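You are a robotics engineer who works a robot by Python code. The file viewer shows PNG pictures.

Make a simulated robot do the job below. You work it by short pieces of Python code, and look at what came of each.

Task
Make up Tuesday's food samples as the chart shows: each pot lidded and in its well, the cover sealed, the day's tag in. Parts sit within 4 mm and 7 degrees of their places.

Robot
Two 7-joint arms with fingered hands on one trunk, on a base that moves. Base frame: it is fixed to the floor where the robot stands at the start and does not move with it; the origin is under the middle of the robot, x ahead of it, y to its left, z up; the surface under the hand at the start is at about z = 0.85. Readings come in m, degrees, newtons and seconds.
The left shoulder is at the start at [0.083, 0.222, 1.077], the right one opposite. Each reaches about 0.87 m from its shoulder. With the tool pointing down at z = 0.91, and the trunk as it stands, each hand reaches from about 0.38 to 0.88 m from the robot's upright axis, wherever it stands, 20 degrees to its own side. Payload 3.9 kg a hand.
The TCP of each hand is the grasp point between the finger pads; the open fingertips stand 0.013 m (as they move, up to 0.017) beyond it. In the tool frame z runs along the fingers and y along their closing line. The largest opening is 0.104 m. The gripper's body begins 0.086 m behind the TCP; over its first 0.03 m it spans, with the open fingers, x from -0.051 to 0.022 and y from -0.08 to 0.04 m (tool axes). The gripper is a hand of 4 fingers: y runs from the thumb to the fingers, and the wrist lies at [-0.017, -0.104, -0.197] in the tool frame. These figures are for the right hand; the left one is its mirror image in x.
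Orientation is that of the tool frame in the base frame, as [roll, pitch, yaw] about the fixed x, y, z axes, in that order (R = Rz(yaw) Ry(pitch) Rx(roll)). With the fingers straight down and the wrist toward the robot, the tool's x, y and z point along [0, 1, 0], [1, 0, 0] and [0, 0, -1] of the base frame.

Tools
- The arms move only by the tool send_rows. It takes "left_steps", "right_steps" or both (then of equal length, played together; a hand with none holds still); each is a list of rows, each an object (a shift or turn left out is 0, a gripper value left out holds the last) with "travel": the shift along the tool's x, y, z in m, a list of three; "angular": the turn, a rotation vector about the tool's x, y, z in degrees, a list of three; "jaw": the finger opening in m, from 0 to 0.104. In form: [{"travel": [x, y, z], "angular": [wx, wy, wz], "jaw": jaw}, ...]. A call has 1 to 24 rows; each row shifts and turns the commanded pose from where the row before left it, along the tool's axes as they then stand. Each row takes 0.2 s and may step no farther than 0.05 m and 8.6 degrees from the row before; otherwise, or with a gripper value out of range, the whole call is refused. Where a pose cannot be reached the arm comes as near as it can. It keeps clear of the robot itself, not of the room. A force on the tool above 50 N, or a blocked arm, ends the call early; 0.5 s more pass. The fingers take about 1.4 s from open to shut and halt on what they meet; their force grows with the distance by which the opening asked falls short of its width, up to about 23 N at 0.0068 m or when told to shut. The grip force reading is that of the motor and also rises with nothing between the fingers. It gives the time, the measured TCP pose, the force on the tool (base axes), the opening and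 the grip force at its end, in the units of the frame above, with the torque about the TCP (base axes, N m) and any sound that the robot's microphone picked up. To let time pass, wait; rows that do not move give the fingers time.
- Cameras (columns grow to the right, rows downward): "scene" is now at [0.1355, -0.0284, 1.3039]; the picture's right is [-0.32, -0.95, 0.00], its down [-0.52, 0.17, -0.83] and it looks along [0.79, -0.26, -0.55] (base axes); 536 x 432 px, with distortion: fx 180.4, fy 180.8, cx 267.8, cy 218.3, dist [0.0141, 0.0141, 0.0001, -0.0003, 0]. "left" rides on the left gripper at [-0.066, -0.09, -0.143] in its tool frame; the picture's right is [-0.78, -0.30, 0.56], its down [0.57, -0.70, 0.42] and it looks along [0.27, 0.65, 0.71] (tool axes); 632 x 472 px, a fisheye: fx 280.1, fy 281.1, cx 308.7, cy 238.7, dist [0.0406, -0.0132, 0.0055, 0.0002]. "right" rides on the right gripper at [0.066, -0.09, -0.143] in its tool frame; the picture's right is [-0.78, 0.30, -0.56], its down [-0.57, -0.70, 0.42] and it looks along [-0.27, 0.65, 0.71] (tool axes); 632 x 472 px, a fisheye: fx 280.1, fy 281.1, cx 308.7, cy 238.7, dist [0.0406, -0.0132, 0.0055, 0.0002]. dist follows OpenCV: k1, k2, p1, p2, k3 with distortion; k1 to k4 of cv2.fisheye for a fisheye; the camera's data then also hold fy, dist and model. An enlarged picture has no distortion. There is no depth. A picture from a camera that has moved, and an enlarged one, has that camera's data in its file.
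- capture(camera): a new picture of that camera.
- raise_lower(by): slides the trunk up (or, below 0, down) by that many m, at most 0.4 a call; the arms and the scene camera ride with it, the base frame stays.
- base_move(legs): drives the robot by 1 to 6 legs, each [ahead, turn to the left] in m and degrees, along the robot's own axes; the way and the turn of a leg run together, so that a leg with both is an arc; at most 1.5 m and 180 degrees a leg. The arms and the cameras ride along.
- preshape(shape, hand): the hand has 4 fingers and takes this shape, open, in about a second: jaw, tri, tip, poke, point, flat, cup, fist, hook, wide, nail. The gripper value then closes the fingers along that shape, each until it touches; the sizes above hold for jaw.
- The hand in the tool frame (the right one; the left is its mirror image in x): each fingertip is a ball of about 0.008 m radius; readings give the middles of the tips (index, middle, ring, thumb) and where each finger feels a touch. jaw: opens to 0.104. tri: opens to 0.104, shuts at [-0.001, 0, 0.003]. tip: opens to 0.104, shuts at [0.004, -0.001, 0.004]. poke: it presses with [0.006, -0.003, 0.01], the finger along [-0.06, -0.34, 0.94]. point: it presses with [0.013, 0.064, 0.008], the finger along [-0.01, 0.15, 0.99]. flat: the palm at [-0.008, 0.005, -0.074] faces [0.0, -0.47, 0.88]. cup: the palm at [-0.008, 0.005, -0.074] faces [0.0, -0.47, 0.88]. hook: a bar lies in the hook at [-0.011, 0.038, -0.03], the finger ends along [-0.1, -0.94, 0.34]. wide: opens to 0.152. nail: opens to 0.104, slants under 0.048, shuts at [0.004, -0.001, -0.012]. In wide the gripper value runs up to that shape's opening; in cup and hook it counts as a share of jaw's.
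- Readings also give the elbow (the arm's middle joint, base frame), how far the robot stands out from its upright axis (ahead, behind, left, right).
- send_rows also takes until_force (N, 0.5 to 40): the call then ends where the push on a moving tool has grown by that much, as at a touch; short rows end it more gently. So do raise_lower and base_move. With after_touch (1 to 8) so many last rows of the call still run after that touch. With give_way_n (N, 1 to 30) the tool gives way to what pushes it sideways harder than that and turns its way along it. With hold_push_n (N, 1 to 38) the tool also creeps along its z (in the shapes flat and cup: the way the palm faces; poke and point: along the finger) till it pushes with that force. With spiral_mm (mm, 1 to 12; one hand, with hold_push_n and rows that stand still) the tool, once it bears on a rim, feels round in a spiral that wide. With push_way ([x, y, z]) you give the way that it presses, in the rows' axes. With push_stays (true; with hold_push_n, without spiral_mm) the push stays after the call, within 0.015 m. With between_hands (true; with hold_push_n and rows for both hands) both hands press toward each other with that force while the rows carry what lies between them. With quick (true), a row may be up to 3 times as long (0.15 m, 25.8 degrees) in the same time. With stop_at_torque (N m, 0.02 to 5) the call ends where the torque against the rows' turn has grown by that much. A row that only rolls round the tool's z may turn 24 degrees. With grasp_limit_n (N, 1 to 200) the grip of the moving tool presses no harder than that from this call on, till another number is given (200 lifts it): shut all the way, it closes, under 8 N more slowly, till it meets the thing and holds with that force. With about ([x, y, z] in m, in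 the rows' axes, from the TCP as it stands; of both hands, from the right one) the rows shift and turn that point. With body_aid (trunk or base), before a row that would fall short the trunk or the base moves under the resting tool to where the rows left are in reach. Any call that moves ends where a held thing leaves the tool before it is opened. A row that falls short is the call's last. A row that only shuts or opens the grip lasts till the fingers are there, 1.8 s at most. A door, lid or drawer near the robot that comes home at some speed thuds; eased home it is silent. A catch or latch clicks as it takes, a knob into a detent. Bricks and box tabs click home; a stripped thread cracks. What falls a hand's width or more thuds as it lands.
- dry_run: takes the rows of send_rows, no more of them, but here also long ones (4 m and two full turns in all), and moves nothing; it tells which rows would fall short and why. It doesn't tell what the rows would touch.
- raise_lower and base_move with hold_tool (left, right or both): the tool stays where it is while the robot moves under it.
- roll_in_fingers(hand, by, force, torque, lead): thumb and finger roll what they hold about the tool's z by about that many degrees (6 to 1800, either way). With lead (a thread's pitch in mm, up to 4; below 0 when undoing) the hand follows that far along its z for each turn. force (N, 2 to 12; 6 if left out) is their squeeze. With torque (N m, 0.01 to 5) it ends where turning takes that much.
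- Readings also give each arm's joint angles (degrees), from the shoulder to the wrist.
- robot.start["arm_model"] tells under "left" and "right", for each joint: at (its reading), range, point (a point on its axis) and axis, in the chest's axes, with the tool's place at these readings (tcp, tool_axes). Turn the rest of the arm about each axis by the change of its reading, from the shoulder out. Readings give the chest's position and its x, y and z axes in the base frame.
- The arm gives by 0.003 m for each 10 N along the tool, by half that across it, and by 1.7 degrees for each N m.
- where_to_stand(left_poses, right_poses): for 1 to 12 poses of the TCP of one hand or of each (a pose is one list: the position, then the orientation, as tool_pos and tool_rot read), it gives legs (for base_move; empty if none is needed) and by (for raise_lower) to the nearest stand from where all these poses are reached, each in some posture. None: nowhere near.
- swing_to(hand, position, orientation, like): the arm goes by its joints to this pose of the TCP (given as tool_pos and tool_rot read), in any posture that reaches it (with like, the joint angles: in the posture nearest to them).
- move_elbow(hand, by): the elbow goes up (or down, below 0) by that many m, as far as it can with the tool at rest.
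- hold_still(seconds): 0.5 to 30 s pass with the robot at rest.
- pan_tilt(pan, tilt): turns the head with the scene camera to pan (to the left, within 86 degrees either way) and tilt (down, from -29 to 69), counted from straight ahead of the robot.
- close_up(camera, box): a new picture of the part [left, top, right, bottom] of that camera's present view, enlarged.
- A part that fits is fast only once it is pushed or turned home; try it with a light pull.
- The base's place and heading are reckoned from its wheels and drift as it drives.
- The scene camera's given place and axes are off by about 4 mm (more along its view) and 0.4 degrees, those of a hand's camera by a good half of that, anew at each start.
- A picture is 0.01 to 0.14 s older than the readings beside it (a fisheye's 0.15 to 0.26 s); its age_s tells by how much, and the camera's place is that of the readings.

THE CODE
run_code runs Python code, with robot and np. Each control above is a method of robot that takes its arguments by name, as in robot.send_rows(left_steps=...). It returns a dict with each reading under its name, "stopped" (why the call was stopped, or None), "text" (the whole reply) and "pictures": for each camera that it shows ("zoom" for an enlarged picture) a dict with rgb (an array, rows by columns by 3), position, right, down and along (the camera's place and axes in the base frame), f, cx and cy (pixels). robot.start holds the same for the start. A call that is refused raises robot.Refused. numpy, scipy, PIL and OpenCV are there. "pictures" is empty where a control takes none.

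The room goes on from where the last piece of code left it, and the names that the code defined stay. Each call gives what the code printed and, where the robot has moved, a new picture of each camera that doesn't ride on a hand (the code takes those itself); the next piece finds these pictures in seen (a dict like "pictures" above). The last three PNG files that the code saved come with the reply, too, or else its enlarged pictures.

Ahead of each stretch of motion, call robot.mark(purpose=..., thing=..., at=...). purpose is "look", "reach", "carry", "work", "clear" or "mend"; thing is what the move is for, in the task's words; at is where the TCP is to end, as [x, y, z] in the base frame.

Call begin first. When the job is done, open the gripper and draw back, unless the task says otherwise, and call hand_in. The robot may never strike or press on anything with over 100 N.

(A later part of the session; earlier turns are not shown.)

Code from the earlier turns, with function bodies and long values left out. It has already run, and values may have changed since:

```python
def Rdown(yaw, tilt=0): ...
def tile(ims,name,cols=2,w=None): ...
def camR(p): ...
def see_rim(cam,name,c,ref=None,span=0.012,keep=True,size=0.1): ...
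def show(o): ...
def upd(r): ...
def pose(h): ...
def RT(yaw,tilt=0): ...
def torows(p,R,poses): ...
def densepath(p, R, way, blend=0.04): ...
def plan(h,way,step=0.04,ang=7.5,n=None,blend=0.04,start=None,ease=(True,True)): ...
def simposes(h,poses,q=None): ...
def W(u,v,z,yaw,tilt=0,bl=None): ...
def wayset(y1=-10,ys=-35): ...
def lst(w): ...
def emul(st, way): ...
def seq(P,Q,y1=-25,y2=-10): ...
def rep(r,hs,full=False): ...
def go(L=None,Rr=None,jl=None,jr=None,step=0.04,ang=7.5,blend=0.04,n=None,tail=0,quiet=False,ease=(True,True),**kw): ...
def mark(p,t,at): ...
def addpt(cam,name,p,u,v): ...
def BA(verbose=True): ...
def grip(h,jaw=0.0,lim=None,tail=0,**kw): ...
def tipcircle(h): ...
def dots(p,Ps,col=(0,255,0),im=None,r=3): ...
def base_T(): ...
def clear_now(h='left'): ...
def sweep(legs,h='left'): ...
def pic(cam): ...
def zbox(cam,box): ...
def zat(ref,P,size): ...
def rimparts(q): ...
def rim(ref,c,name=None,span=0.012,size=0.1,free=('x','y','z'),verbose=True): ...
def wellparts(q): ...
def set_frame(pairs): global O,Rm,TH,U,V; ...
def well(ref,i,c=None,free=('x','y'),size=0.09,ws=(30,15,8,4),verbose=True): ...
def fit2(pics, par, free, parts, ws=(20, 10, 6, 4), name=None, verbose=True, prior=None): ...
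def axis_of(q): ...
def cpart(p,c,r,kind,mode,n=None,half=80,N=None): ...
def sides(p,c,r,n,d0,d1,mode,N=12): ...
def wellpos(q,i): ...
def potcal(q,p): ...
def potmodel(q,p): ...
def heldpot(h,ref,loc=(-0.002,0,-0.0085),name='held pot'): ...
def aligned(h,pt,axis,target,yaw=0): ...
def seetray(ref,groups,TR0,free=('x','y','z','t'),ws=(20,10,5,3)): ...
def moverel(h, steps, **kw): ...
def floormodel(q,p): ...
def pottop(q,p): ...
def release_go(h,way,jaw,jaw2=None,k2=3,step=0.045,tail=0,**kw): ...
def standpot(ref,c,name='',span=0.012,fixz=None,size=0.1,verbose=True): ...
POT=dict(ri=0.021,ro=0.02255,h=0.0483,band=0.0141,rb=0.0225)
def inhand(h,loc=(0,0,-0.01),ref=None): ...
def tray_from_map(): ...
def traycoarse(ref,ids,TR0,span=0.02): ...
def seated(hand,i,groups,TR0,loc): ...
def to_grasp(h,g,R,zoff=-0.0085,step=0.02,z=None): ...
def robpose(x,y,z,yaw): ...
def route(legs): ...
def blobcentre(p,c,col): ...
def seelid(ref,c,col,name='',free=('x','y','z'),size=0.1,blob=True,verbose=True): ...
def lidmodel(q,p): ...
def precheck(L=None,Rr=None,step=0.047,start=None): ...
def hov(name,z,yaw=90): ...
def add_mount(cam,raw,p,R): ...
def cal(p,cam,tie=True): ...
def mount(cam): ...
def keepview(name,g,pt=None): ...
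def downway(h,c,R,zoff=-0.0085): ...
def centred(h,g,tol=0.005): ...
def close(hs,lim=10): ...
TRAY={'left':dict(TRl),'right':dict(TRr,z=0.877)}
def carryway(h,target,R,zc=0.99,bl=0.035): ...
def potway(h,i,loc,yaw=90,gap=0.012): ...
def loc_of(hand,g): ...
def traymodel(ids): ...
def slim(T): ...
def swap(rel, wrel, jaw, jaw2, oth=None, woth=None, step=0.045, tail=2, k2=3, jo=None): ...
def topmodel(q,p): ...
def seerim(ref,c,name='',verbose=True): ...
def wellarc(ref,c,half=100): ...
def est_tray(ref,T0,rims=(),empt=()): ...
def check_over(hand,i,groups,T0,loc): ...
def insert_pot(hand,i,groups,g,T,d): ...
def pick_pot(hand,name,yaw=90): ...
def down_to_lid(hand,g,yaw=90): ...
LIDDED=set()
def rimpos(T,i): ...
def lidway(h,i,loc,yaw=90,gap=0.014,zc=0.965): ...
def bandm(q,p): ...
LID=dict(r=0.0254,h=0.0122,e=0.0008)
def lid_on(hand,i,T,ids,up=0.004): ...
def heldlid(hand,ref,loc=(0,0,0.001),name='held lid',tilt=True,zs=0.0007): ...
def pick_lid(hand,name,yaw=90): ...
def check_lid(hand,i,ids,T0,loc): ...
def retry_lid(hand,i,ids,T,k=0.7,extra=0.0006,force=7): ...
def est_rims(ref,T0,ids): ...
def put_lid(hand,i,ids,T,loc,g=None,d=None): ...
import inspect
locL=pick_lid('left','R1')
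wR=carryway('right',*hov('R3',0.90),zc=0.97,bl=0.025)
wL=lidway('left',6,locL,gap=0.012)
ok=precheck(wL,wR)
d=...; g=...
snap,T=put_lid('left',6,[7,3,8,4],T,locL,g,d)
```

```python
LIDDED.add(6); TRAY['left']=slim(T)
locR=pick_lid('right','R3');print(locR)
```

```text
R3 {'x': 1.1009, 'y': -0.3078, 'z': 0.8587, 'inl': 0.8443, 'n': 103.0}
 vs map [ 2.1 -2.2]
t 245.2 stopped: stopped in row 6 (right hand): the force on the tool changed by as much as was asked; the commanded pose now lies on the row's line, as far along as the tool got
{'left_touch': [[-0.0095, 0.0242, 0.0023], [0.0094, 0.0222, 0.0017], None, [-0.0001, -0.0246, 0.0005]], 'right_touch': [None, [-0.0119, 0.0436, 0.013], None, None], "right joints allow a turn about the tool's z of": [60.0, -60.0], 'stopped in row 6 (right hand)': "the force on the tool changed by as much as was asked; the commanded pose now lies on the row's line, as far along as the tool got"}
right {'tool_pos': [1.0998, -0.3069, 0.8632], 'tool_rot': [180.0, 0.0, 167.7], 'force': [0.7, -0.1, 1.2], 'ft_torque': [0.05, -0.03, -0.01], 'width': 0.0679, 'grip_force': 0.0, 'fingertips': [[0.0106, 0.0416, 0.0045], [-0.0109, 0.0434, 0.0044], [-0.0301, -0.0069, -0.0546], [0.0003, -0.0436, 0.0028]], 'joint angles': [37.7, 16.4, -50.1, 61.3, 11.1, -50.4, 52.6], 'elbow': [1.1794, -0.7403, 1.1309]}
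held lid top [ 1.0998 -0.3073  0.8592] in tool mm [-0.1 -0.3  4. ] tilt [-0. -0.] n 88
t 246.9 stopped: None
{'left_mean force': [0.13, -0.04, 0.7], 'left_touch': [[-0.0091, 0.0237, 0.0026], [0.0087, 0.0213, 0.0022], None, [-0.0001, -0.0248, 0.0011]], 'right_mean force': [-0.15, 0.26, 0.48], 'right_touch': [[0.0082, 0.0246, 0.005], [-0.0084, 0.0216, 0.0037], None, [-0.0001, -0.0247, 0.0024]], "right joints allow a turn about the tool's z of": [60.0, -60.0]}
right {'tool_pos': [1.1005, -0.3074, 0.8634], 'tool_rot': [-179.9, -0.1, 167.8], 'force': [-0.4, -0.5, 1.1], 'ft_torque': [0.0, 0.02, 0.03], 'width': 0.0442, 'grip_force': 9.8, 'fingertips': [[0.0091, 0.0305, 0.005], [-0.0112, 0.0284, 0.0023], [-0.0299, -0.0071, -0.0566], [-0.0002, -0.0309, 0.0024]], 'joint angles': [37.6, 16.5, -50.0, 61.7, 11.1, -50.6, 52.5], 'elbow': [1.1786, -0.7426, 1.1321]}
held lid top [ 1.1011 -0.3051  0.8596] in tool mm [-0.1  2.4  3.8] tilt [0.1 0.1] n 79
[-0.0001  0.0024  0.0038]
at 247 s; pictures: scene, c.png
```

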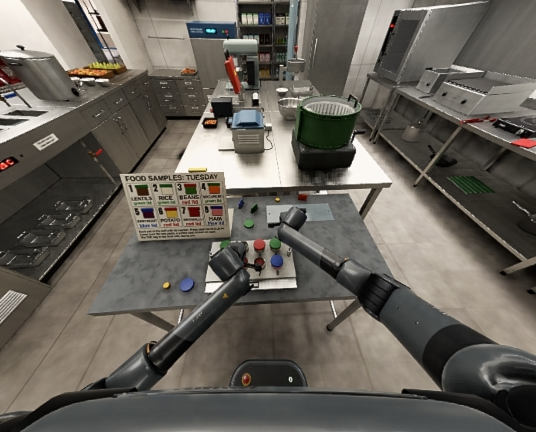

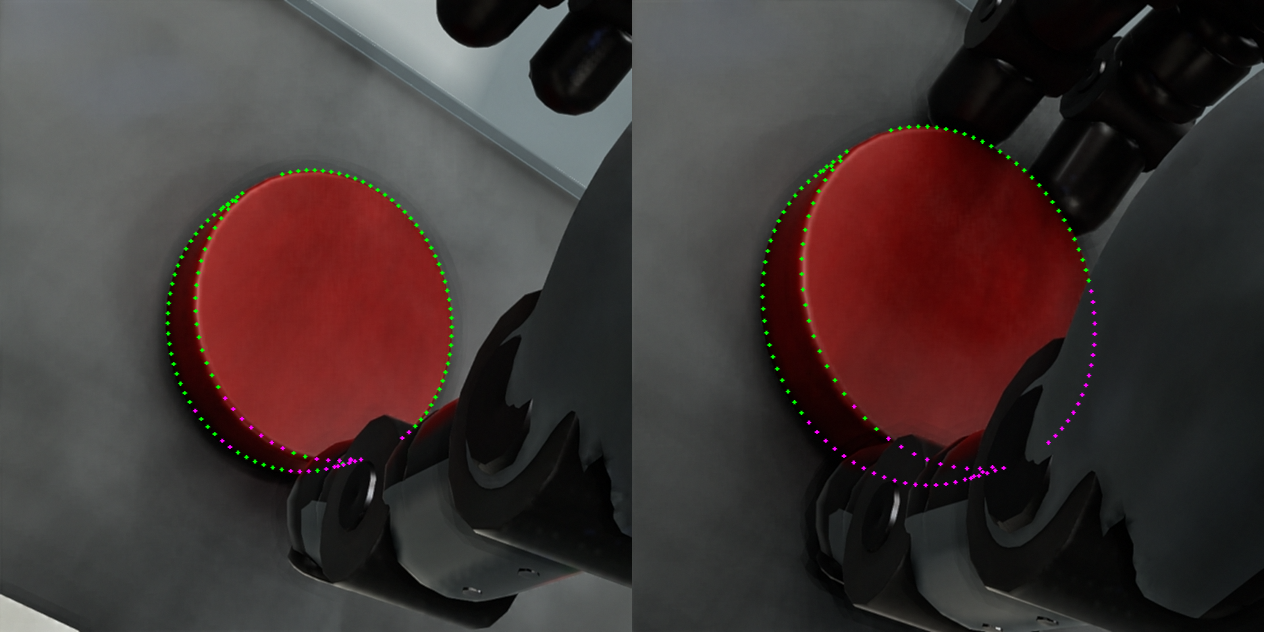

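```python
wL=carryway('left',*hov('B1',0.90),zc=0.97,bl=0.025); wR=lidway('right',7,locR,gap=0.012)
ok=precheck(wL,wR)
if ok:
    mark('carry','red lid to pot 7 (meatballs)',wR[-1][0])
    r=swap('left',wL,0.058,0.07,'right',wR)
    g,T,d=check_lid('right',7,[6,5,2,1],TRAY['right'],locR)
```

```text
check: 10 rows; every row is in reach ; arms apart 0.096 chart 0.147
t 250.4 stopped: None
{'left_mean force': [-0.38, 0.16, 0.04], 'right_mean force': [-0.13, 0.15, -0.54], 'right_touch': [[0.008, 0.0235, 0.005], [-0.0094, 0.0218, 0.0035], None, [-0.0007, -0.0251, 0.0027]], "left joints allow a turn about the tool's z of": [240.0, -110.0], "right joints allow a turn about the tool's z of": [50.0, -250.0]}
left {'tool_pos': [0.6534, -0.4662, 0.9001], 'tool_rot': [-179.8, -0.2, 167.7], 'force': [-0.5, -0.5, -0.6], 'ft_torque': [0.0, 0.0, -0.01], 'width': 0.0678, 'grip_force': 0.1, 'fingertips': [[-0.0113, 0.042, 0.0037], [0.011, 0.0422, 0.0035], [0.0301, -0.0073, -0.0541], [0.0001, -0.0447, 0.0022]], 'joint angles': [-26.4, 39.3, -13.9, 124.0, 9.6, -52.8, 32.2], 'elbow': [0.467, -0.8781, 1.1286]}
right {'tool_pos': [0.9438, -0.4677, 0.9322], 'tool_rot': [-179.9, 0.0, 167.7], 'force': [-0.8, 0.0, -0.3], 'ft_torque': [0.02, 0.01, 0.02], 'width': 0.0427, 'grip_force': 10.5, 'fingertips': [[0.009, 0.0281, 0.0034], [-0.0108, 0.0272, 0.0039], [-0.0296, -0.0039, -0.0647], [-0.0002, -0.0309, 0.0024]], 'joint angles': [21.3, 17.1, -60.8, 103.0, -7.0, -81.5, 67.1], 'elbow': [1.1753, -0.8237, 1.0836]}
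 rows 10 left off mm [-1.5 -0.9  0.1]
 rows 10 right off mm [ 0.2  1.3 -2.1]
held lid top [ 0.9446 -0.465   0.9284] in tool mm [-0.2  2.8  3.8] tilt [-1.1  0.2] n 68
 pots 6:[ 1.2  0.1 -1.6] 97 5:[ 0.5 -0.6 -1.6] 135 2:[ 1.1 -1.  -0.9] 135 1:[ 1.6 -0.7 -1.6] 113
 own edge says [ 0.  -0.2  0. ] 34
rim - lid mouth mm [  0.6  -2.4 -10.2]
at 250 s; pictures: scene, a.png
```

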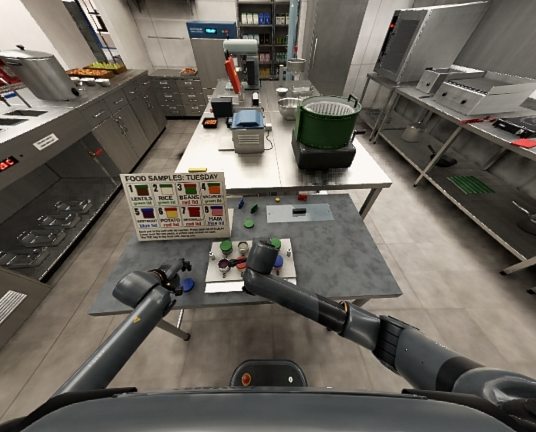

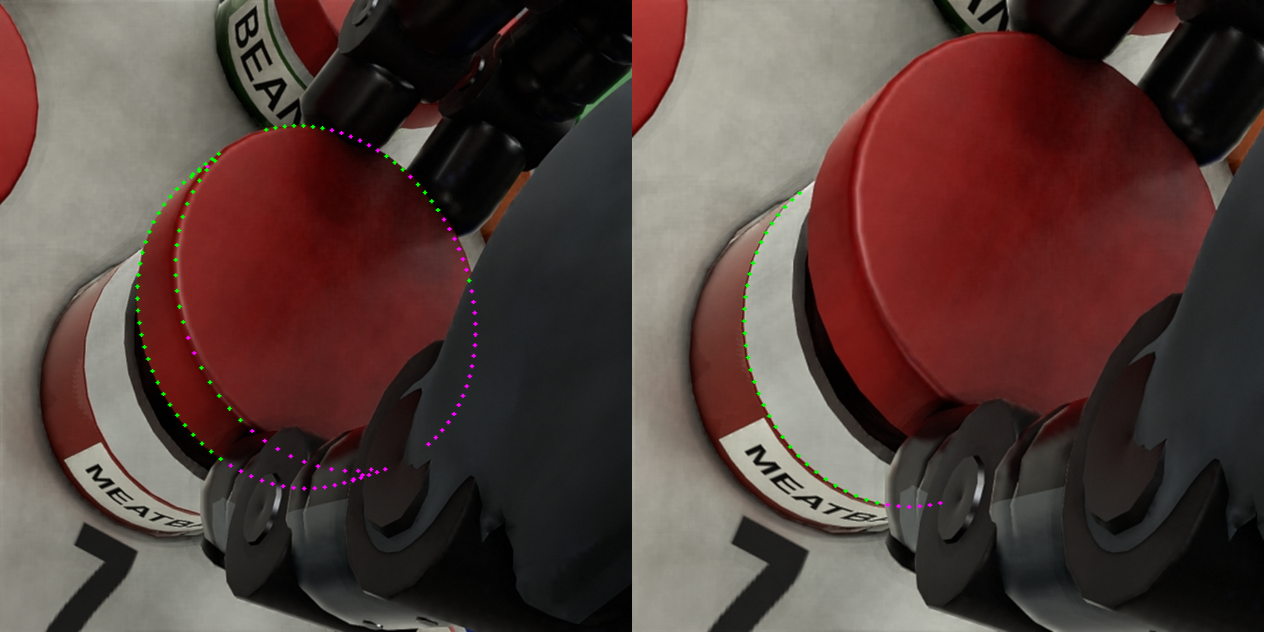

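```python
snap,T=put_lid('right',7,[6,5,2,1],T,locR,g,d);print(snap)
```

```text
rows 4 right off mm [-0.6 -0.8  0.7] deg [0.02 0.1  0.1 ]
held lid top [ 0.9445 -0.4677  0.9229] in tool mm [-0.2  2.9  3.8] tilt [-1.2  0.1] n 70
 pots 6:[0.4 0.5 0.9] 93 5:[-0.3 -0.1  0.8] 135 2:[ 0.1 -0.5  1.4] 135 1:[ 0.7 -0.1  0.7] 114
 own edge says [-0.  -0.2  0. ] 30
rim - lid mouth mm [ 0.8  0.2 -3.9]
t 253.1 stopped: stopped in row 6 (right hand): the force on the tool changed by as much as was asked; the commanded pose now lies on the row's line, as far along as the tool got
{'right_touch': [[0.0088, 0.0235, 0.004], [-0.0091, 0.0216, 0.0022], None, [0.0009, -0.0251, 0.0018]], "right joints allow a turn about the tool's z of": [50.0, -250.0], 'stopped in row 6 (right hand)': "the force on the tool changed by as much as was asked; the commanded pose now lies on the row's line, as far along as the tool got"}
right {'tool_pos': [0.9449, -0.4694, 0.9178], 'tool_rot': [180.0, 0.0, 167.7], 'force': [-0.2, 0.6, -0.2], 'ft_torque': [-0.02, 0.01, 0.04], 'width': 0.0422, 'grip_force': 10.0, 'fingertips': [[0.009, 0.0281, 0.0034], [-0.0116, 0.0266, 0.0034], [-0.0296, -0.0039, -0.0647], [-0.0002, -0.0309, 0.0024]], 'joint angles': [20.3, 17.4, -61.4, 101.6, -8.1, -79.5, 67.8], 'elbow': [1.174, -0.8297, 1.0821]}
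 moved mm [ 1.2  1.1 -8.9]
 pots 6:[-0.3  2.  -1.2] 92 5:[-1.   1.4 -1.5] 135 2:[-0.4  1.  -0.7] 135 1:[ 0.2  1.2 -1.3] 115
lid top over rim mm [-0.6 -1.7 12.7] tilt [-4.3 -2.5] n 75
False
at 253 s; pictures: scene, a.png, b.png
```

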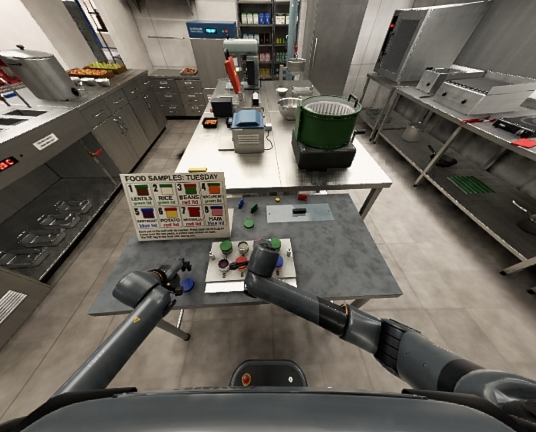

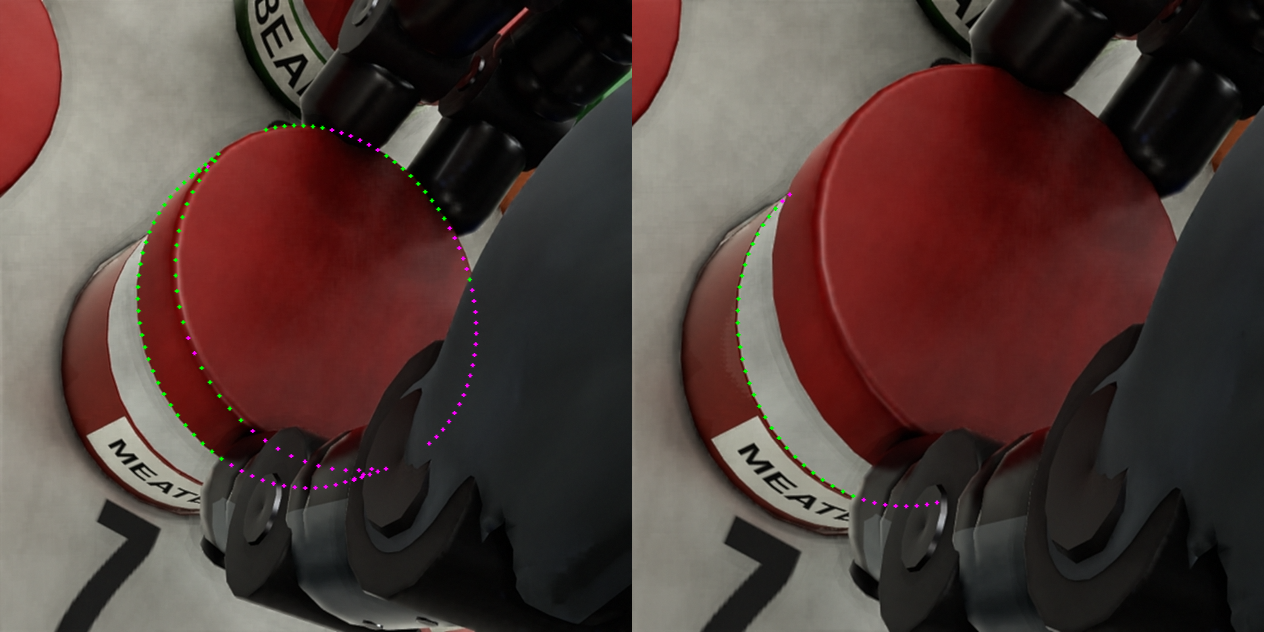

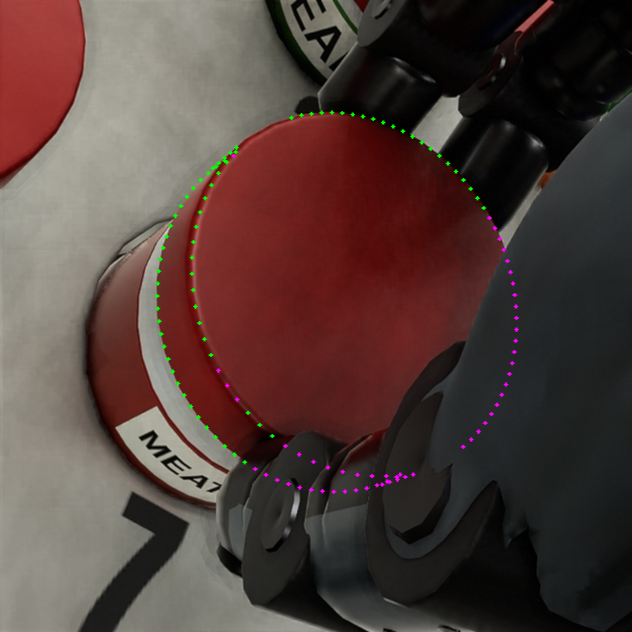

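```python
ref=pic('left');z=zat(ref,rimpos(T,7)+[0,0,0.004],0.11);tile([ref,z],'a.png')
j,T2=lid_on('right',7,T,[6,5,2,1],0.010)
g=heldlid('right',pic('right'),locR,zs=0.0003)
print(rimpos(T2,7))
```

```text
pots 6:[0.1 0.6 0.1] 91 5:[-0.7  0.1 -0.3] 135 2:[-0.  -0.4  0.6] 135 1:[ 0.5 -0.  -0.1] 115
lid top over rim mm [-0.7 -1.9 13. ] tilt [-4.5 -2.2] n 76
held lid top [ 0.946  -0.4661  0.9146] in tool mm [-0.4  3.5  3.2] tilt [-3.1 -4.4] n 61
[ 0.9453 -0.4661  0.9056]
at 253 s; pictures: a.png
```

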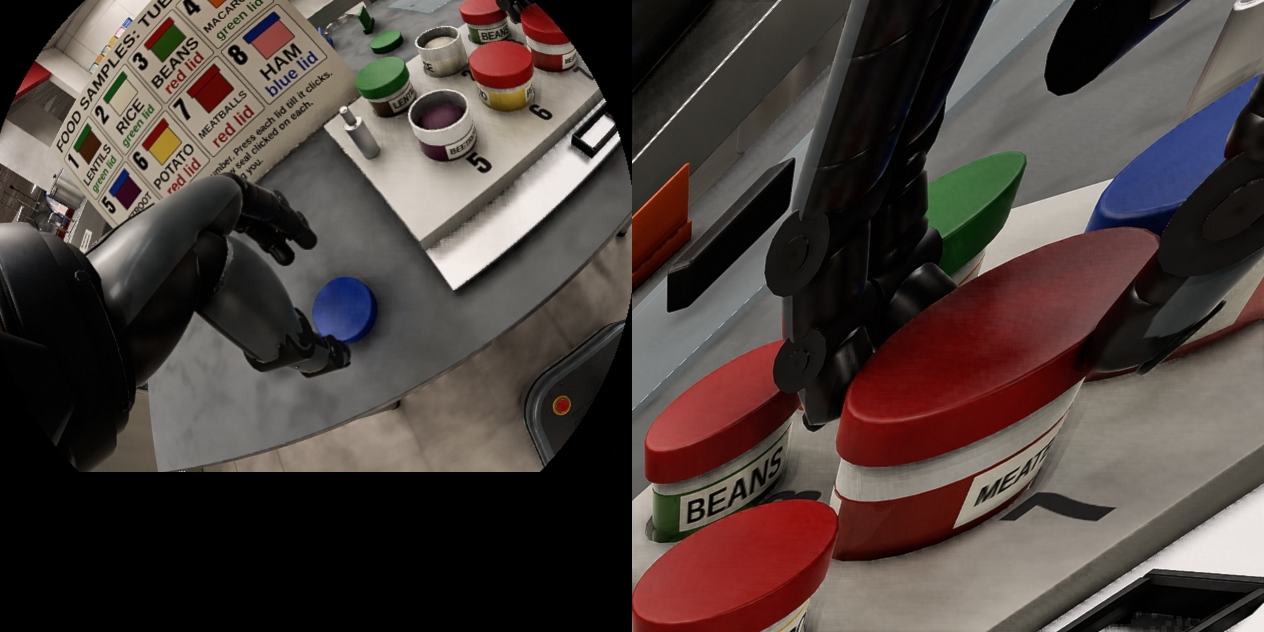

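```python
def twoview(i,Ts,ids,up=0.010):
    ps=[];
    for h in ('right','left'):
        ref=pic(h);T_=est_rims(ref,Ts[h],ids[h]);Ts[h]=T_;c=rimpos(T_,i);z=zat(ref,c+[0,0,0.002],0.085)
        z=dict(z);z['position']=z['position']+(rimpos(Ts['right'],i)-c if h=='left' else 0);ps.append(z)
    c=rimpos(Ts['right'],i)
    def m(q,p):
        c=np.array([q['x'],q['y'],q['z']]);return [cpart(p,c-[0,0,POT['band']],POT['ro'],'near','out_dark',None,75,40)]
    a=fit2(ps,dict(x=c[0],y=c[1],z=c[2]),['x','y','z'],m,ws=(10,5,3),verbose=False);print('pot edge',np.round((a['c']-c)*1000,1),a['n'])
    j=fit2(ps,dict(LID,x=c[0],y=c[1],z=c[2]+up,a=0,b=0),['x','y','z'],lidmodel,ws=(25,12),verbose=False)
    j=fit2(ps,j,['x','y','z','a','b'],lidmodel,ws=(10,6,4,3),verbose=False)
    mouth=j['c']-j['h']*axis_of(j)
    print('top-rim',np.round((j['c']-c)*1000,1),'mouth-rim',np.round((mouth-c)*1000,1),'tilt',np.round(np.degrees([j['a'],j['b']]),1),j['n'])
    tile(j['ims']+a['ims'],'a.png');return j,c,a
Ts={'right':T,'left':TRAY['left']}
j,c,a=twoview(7,Ts,{'right':[6,5,2,1],'left':[6,5,2,1]})
```

```text
pots 6:[0.1 0.6 0.1] 92 5:[-0.7  0.1 -0.3] 135 2:[-0.  -0.4  0.6] 135 1:[ 0.5 -0.  -0.1] 115
 pots 6:[0.5 1.  2. ] 114 5:[-0.2  0.4  1.9] 135 2:[0.3 0.  2. ] 135 1:[1.2 0.1 1.9] 121
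pot edge [ 0.8 -0.3 -0.2] 68
top-rim [-0.2 -0.9 11.2] mouth-rim [ 1.1 -0.3 -0.9] tilt [-6.1 -2.9] 169
at 253 s; pictures: a.png
```

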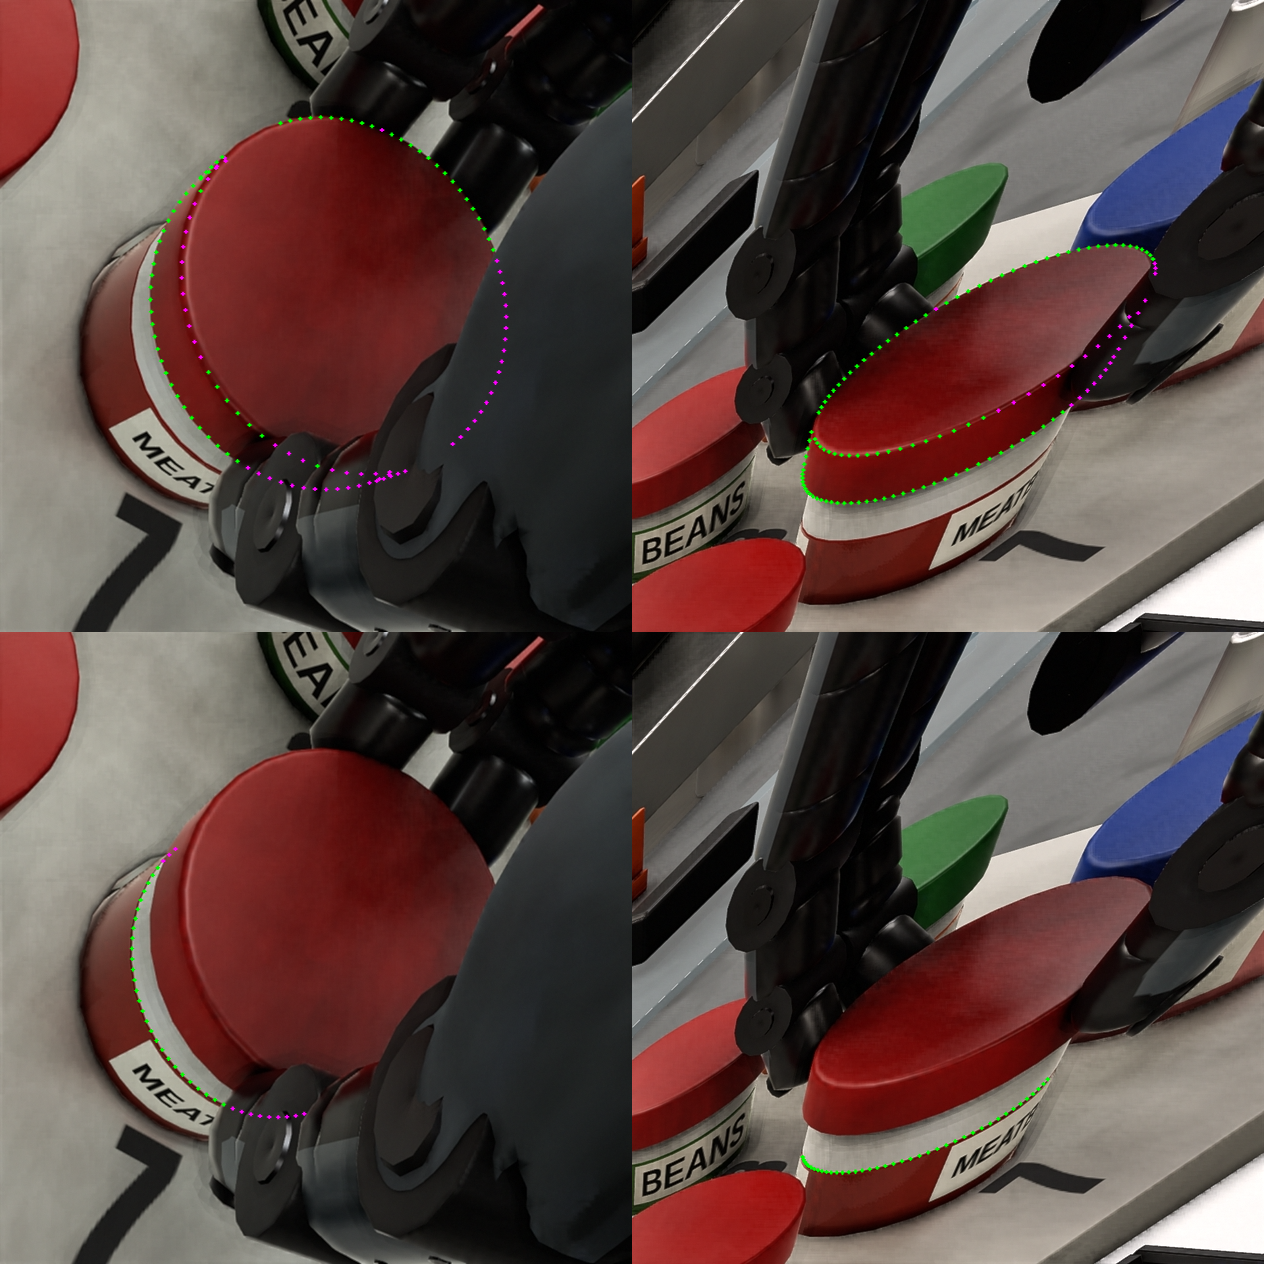

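```python
def retry2(hand,i,ids,T,j,c,k=0.7,extra=0.0008,force=7):
    mouth=j['c']-j['h']*axis_of(j);t=np.array([j['a'],j['b']])
    sh=(c-mouth)[:2]*0.7-extra*t/max(np.linalg.norm(t),1e-6)*(np.degrees(np.linalg.norm(t))>1.5);print('shift',sh*1000)
    ax=np.r_[t*k,1];tp=aligned(hand,mouth,ax/np.linalg.norm(ax),mouth+np.r_[sh,0.0005])
    n=int(np.ceil((j['c'][2]-c[2]-0.004+0.009)/0.0025))
    ps=[tp]+[(tp[0]-[0,0,0.0025*m],tp[1]) for m in range(1,n+1)]
    r=upd(robot.send_rows(**{hand+'_steps':torows(*pose(hand),ps)},until_force=force));rep(r,[hand])
    j,T=lid_on(hand,i,T,ids,0.004 if r.get('heard') else 0.010);tile(j['ims'],'b.png',1)
    return 'snap' in str(r.get('heard')),T
mark('work','lid on pot 7',pose('right')[0]-[0,0,0.007])
snap,T=retry2('right',7,[6,5,2,1],Ts['right'],j,a['c']);print(snap)
```

```text
shift [0.4719 0.3355]
t 255.2 stopped: stopped in row 8 (right hand): the force on the tool changed by as much as was asked; the commanded pose now lies on the row's line, as far along as the tool got
{'right_touch': [[0.0084, 0.0247, 0.0036], [-0.0089, 0.0216, 0.0028], None, [0.0001, -0.0256, 0.0013]], "right joints allow a turn about the tool's z of": [50.0, -240.0], 'heard': 'snap', 'stopped in row 8 (right hand)': "the force on the tool changed by as much as was asked; the commanded pose now lies on the row's line, as far along as the tool got"}
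right {'tool_pos': [0.9468, -0.4691, 0.9114], 'tool_rot': [-177.2, -3.6, 167.7], 'force': [-0.2, 1.7, 1.2], 'ft_torque': [0.03, 0.01, 0.04], 'width': 0.0431, 'grip_force': 9.8, 'fingertips': [[0.0087, 0.0306, 0.0045], [-0.0108, 0.0275, 0.0039], [-0.0296, -0.0039, -0.0647], [0.0007, -0.0312, 0.0021]], 'joint angles': [19.1, 17.8, -59.0, 101.5, -4.2, -76.6, 66.7], 'elbow': [1.1754, -0.8332, 1.0787]}
 pots 6:[0.6 0.1 2.1] 96 5:[-0.1 -0.6  1.9] 135 2:[ 0.4 -0.7  2.5] 135 1:[ 1.  -0.7  2. ] 115
lid top over rim mm [ 0.2 -1.   6.7] tilt [1.4 1. ] n 70
True
at 255 s; pictures: scene, b.png
```

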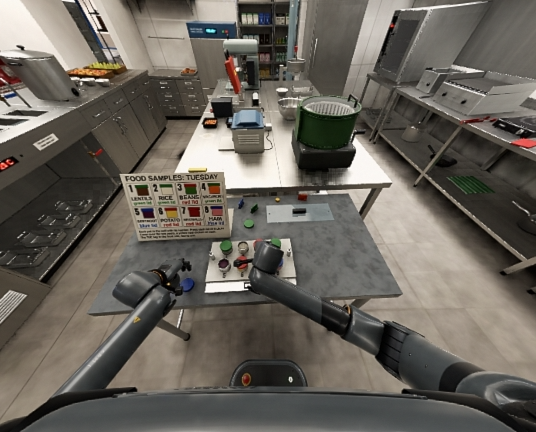

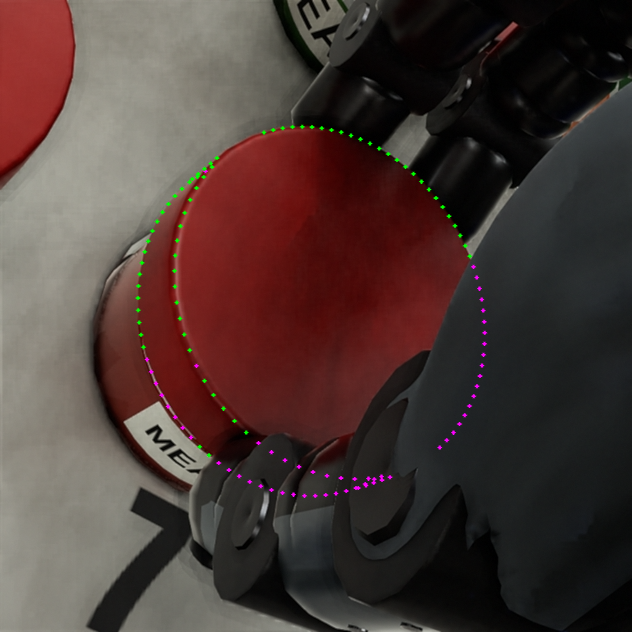

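```python
TRAY['right']=slim(T)
j,T_=lid_on('left',7,Ts['left'],[6,5,2,1],0.004);tile(j['ims'],'a.png',1)
LIDDED.add(7)
locL=pick_lid('left','B1');print(locL)
```

```text
pots 6:[0.  0.5 0.2] 114 5:[-0.6 -0.1  0. ] 135 2:[-0.1 -0.4  0.2] 135 1:[ 0.8 -0.2 -0. ] 121
lid top over rim mm [1.6 0.5 3.6] tilt [-0.6  0.1] n 101
B1 {'x': 0.6524, 'y': -0.4656, 'z': 0.8614, 'inl': 0.9831, 'n': 116.0}
 vs map [-2.4 -0.8]
t 257.6 stopped: stopped in row 6 (left hand): the force on the tool changed by as much as was asked; the commanded pose now lies on the row's line, as far along as the tool got
{'left_touch': [None, [0.0102, 0.0418, 0.0123], None, None], 'right_touch': [[0.0086, 0.0244, 0.0042], [-0.0093, 0.0237, 0.0023], None, [0.0, -0.0252, 0.0029]], "left joints allow a turn about the tool's z of": [240.0, -90.0], 'stopped in row 6 (left hand)': "the force on the tool changed by as much as was asked; the commanded pose now lies on the row's line, as far along as the tool got"}
left {'tool_pos': [0.6544, -0.4652, 0.8642], 'tool_rot': [179.9, -0.2, 167.7], 'force': [-0.6, -0.2, 1.7], 'ft_torque': [0.08, 0.01, 0.01], 'width': 0.0687, 'grip_force': 0.0, 'fingertips': [[-0.0112, 0.0435, 0.0047], [0.011, 0.0422, 0.0035], [0.0301, -0.0073, -0.0541], [0.0001, -0.0447, 0.0022]], 'joint angles': [-25.7, 36.6, -16.0, 117.7, 6.7, -47.8, 31.8], 'elbow': [0.4788, -0.881, 1.1187]}
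held lid top [ 0.6535 -0.4645  0.8616] in tool mm [1.  0.5 2.6] tilt [ 0.2 -0.1] n 96
t 259.3 stopped: None
{'left_mean force': [0.14, 0.58, 1.66], 'left_touch': [[-0.0102, 0.0253, 0.0059], [0.0075, 0.0234, 0.0063], None, [-0.0016, -0.0252, 0.0028]], 'right_mean force': [-0.35, -0.05, 0.81], 'right_touch': [[0.0085, 0.0251, 0.0041], [-0.0087, 0.022, 0.0036], None, [-0.0012, -0.0256, 0.0031]], "left joints allow a turn about the tool's z of": [240.0, -90.0]}
left {'tool_pos': [0.6543, -0.4654, 0.8641], 'tool_rot': [-180.0, -0.2, 167.7], 'force': [-0.8, -0.9, 0.7], 'ft_torque': [0.01, -0.03, 0.01], 'width': 0.0442, 'grip_force': 10.1, 'fingertips': [[-0.009, 0.0299, 0.004], [0.0104, 0.0278, 0.0042], [0.0304, -0.0068, -0.055], [0.0001, -0.033, 0.0024]], 'joint angles': [-25.6, 36.6, -16.0, 117.7, 6.8, -47.9, 31.8], 'elbow': [0.4788, -0.881, 1.1187]}
held lid top [ 0.654  -0.4638  0.8617] in tool mm [0.6 1.5 2.4] tilt [ 0.2 -0. ] n 83
[0.0006 0.0015 0.0024]
at 259 s; pictures: scene, a.png, c.png
```

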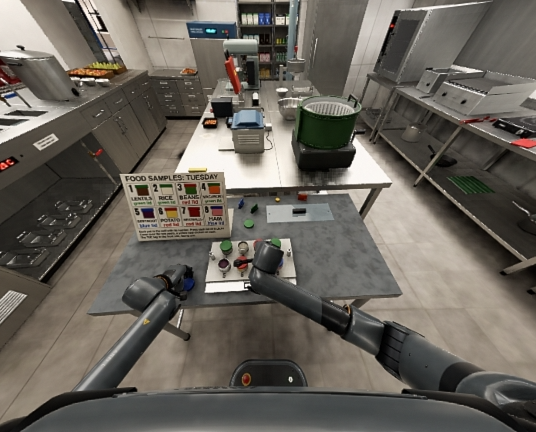

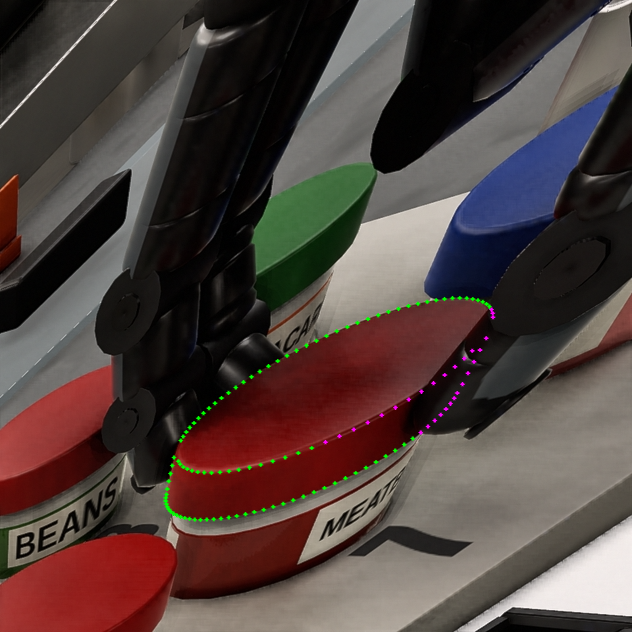

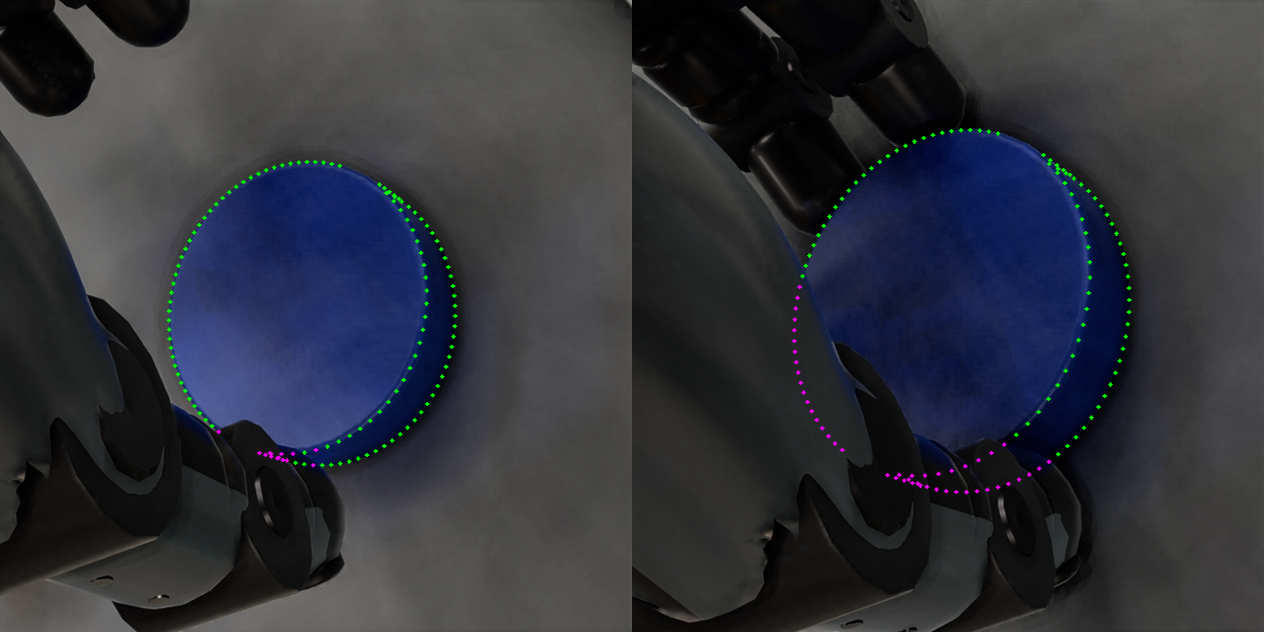

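```python
p,R=pose('right')
wR=[(np.r_[p[:2],0.965],R,0.025),W(0.68,0.24,0.97,100)]; wL=lidway('left',5,locL,gap=0.012)
ok=precheck(wL,wR)
if ok:
    mark('carry','blue lid to pot 5 (beetroot)',wL[-1][0])
    r=swap('right',wR,0.058,0.07,'left',wL)
    g,T,d=check_lid('left',5,[6,2,7,3],TRAY['left'],locL)
```

```text
check: 8 rows; every row is in reach ; arms apart 0.066 chart 0.127
t 262.5 stopped: None
{'left_mean force': [0.31, -0.05, -0.4], 'left_touch': [[-0.0091, 0.0238, 0.0039], [0.0079, 0.0217, 0.0034], None, [-0.001, -0.0252, 0.0031]], 'right_mean force': [0.2, -0.04, 0.18], "left joints allow a turn about the tool's z of": [250.0, -80.0], "right joints allow a turn about the tool's z of": [90.0, -150.0]}
right {'tool_pos': [1.0352, -0.3953, 0.9697], 'tool_rot': [-179.9, 0.0, 177.8], 'force': [0.4, 0.0, 0.8], 'ft_torque': [0.01, -0.01, 0.03], 'width': 0.0699, 'grip_force': 0.0, 'fingertips': [[0.0111, 0.0425, 0.0043], [-0.011, 0.0421, 0.0034], [-0.0293, -0.0072, -0.0539], [0.0002, -0.0449, 0.0026]], 'joint angles': [28.2, 25.8, -48.6, 100.9, 11.7, -71.9, 47.6], 'elbow': [1.2207, -0.7981, 1.114]}
left {'tool_pos': [0.8014, -0.4411, 0.9296], 'tool_rot': [180.0, 0.2, 167.9], 'force': [0.2, 0.0, -0.4], 'ft_torque': [0.02, -0.04, -0.01], 'width': 0.0429, 'grip_force': 9.6, 'fingertips': [[-0.0094, 0.0288, 0.0046], [0.0115, 0.0272, 0.0041], [0.0301, -0.0035, -0.0656], [-0.0002, -0.0305, 0.0034]], 'joint angles': [-6.5, 29.3, -31.3, 120.6, -3.1, -70.1, 43.3], 'elbow': [0.5334, -0.798, 1.081]}
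 rows 8 right off mm [-1.4 -1.6 -0.3]
 rows 8 left off mm [-3.7  0.3 -3.3]
held lid top [ 0.8016 -0.4382  0.9272] in tool mm [0.4 2.9 2.4] tilt [-0.7 -0.1] n 72
 pots 6:[-0.2  2.2 -1.2] 94 2:[-0.4  1.2 -0.5] 133 7:[ 1.3  1.3 -1.3] 121 3:[-0.4  1.5 -0.7] 110
 own edge says [-0.4 -0.1  0. ] 35
rim - lid mouth mm [ 2.5 -0.2 -9.1]
at 263 s; pictures: scene, a.png
```

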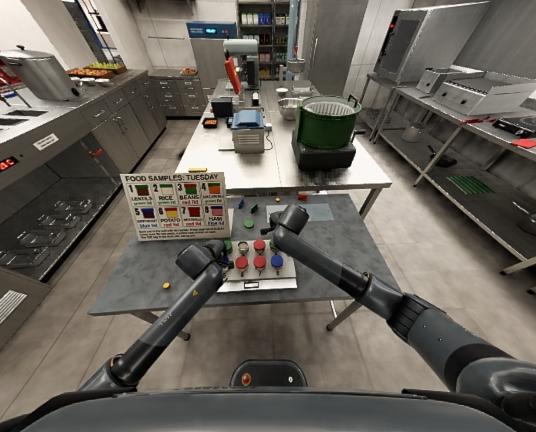

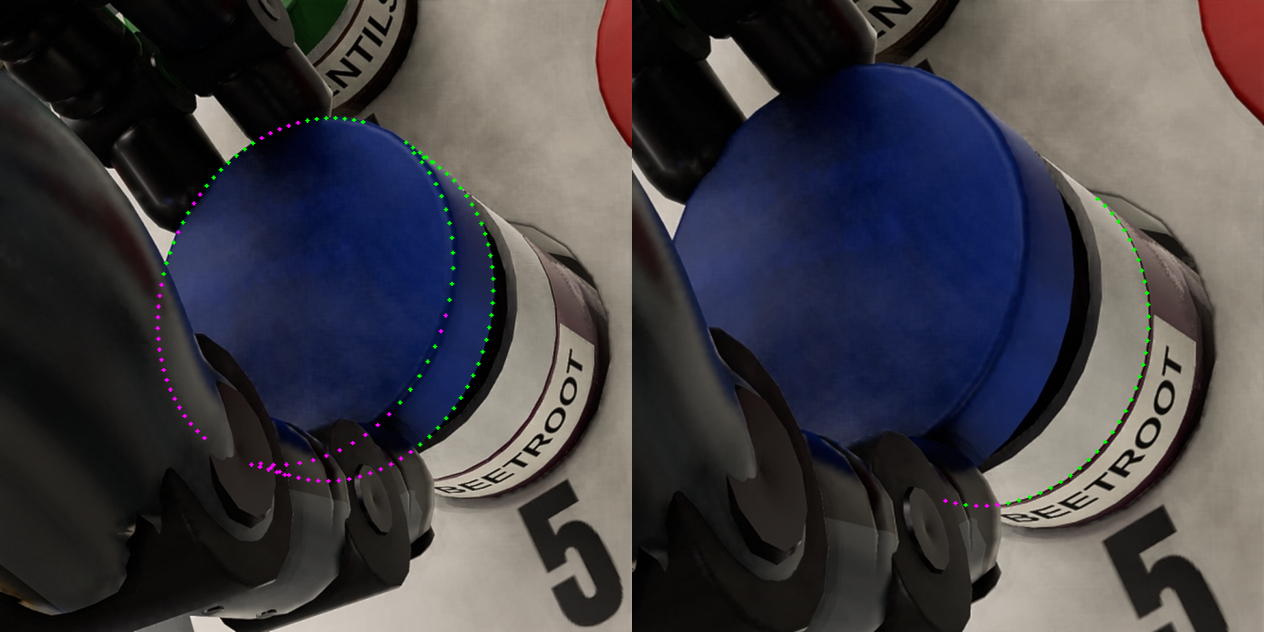

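```python
tp=aligned('left',g['bot'],np.array([0,0,1.]),g['bot']+d*[0.85,0.85,1]+[0,0,0.004])
go(L=[tp],step=0.006,tail=2,quiet=True)
g,T,d=check_lid('left',5,[6,2,7,3],T,locL)
Ts={'left':T,'right':TRAY['right']}
j,c,a=twoview(5,Ts,{'right':[6,2,1],'left':[6,2,7,3]},up=0.016)
```

```text
rows 3 left off mm [ 2.  -0.   0.7] deg [0. 0. 0.]
held lid top [ 0.8059 -0.4384  0.9227] in tool mm [0.3 2.9 2.4] tilt [-1.   0.2] n 71
 pots 6:[1.4 1.  0.7] 90 2:[1.1 0.1 1.1] 135 7:[2.8 0.1 0.4] 119 3:[1.1 0.2 1. ] 110
 own edge says [-0.5 -0.   0. ] 31
rim - lid mouth mm [-0.7  0.2 -3.9]
 pots 6:[-1.1 -0.9 -1.1] 116 2:[-0.9 -1.7  0.1] 135 1:[-1.  -1.6 -0.9] 111
 pots 6:[ 0.1  0.8 -0.2] 91 2:[-0.2 -0.1  0.3] 134 7:[ 1.6 -0.1 -0.4] 121 3:[0.  0.4 0. ] 110
pot edge [-0.6 -0.1 -0.1] 68
top-rim [ 0.2 -0.5 16.4] mouth-rim [ 0.3 -0.6  4.2] tilt [-0.8  0.4] 133
at 263 s; pictures: scene, a.png
```

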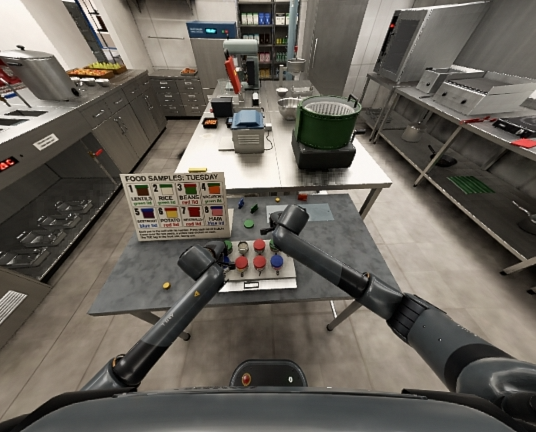

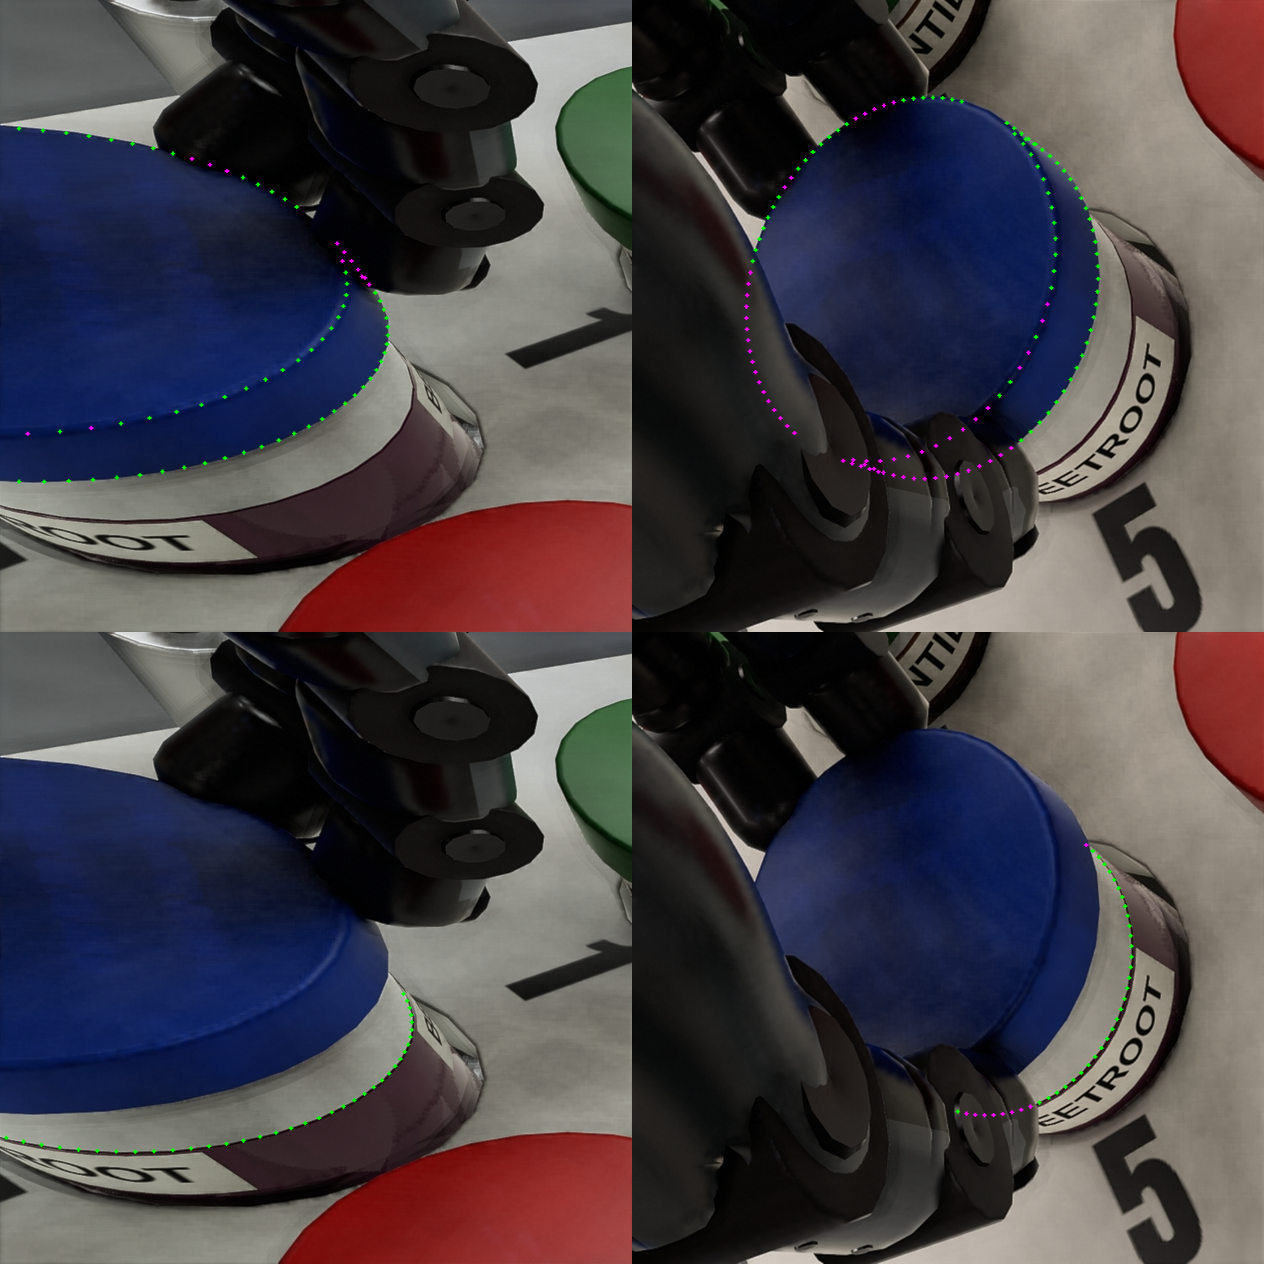

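```python
def press_lid(hand,i,ids,T,d):
    mark('work','lid on pot %d'%i,pose(hand)[0]+d-[0,0,0.008])
    n=int(np.ceil((-d[2]+0.008+0.009)/0.003))
    r=moverel(hand,[[d[0]*0.9,d[1]*0.9,-0.001]]+[[0,0,-0.003]]*n,until_force=7)
    j,T=lid_on(hand,i,T,ids,0.004 if r.get('heard') else 0.011);tile(j['ims'],'b.png',1)
    return 'snap' in str(r.get('heard')),T
snap,T=press_lid('left',5,[6,2,7,3],T,np.array([-0.0008,0.0004,-0.004]));print(snap)
```

```text
t 265.5 stopped: stopped in row 8 (left hand): the force on the tool changed by as much as was asked; the commanded pose now lies on the row's line, as far along as the tool got
{'left_touch': [[-0.0085, 0.0245, 0.0032], [0.0085, 0.0217, 0.0018], None, [-0.001, -0.0254, 0.0021]], "left joints allow a turn about the tool's z of": [230.0, -80.0], 'stopped in row 8 (left hand)': "the force on the tool changed by as much as was asked; the commanded pose now lies on the row's line, as far along as the tool got"}
left {'tool_pos': [0.8064, -0.4411, 0.9137], 'tool_rot': [-179.9, 0.2, 167.9], 'force': [0.2, 0.0, 1.4], 'ft_torque': [-0.01, 0.01, 0.02], 'width': 0.0424, 'grip_force': 9.7, 'fingertips': [[-0.0094, 0.0288, 0.0046], [0.0115, 0.0272, 0.0041], [0.0301, -0.0035, -0.0656], [0.0004, -0.0321, 0.0015]], 'joint angles': [-6.1, 29.0, -32.6, 117.8, -4.1, -67.8, 44.6], 'elbow': [0.5386, -0.7945, 1.0768]}
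 moved mm [  0.8   0.2 -11.5]
 pots 6:[-0.6 -0.5 -0.6] 89 2:[-0.9 -1.5  0. ] 135 7:[ 0.8 -1.5 -0.6] 120 3:[-0.7 -1.1 -0.2] 110
lid top over rim mm [ 3.1 -0.6 11.2] tilt [9.6 4.3] n 47
False
at 265 s; pictures: scene, b.png
```

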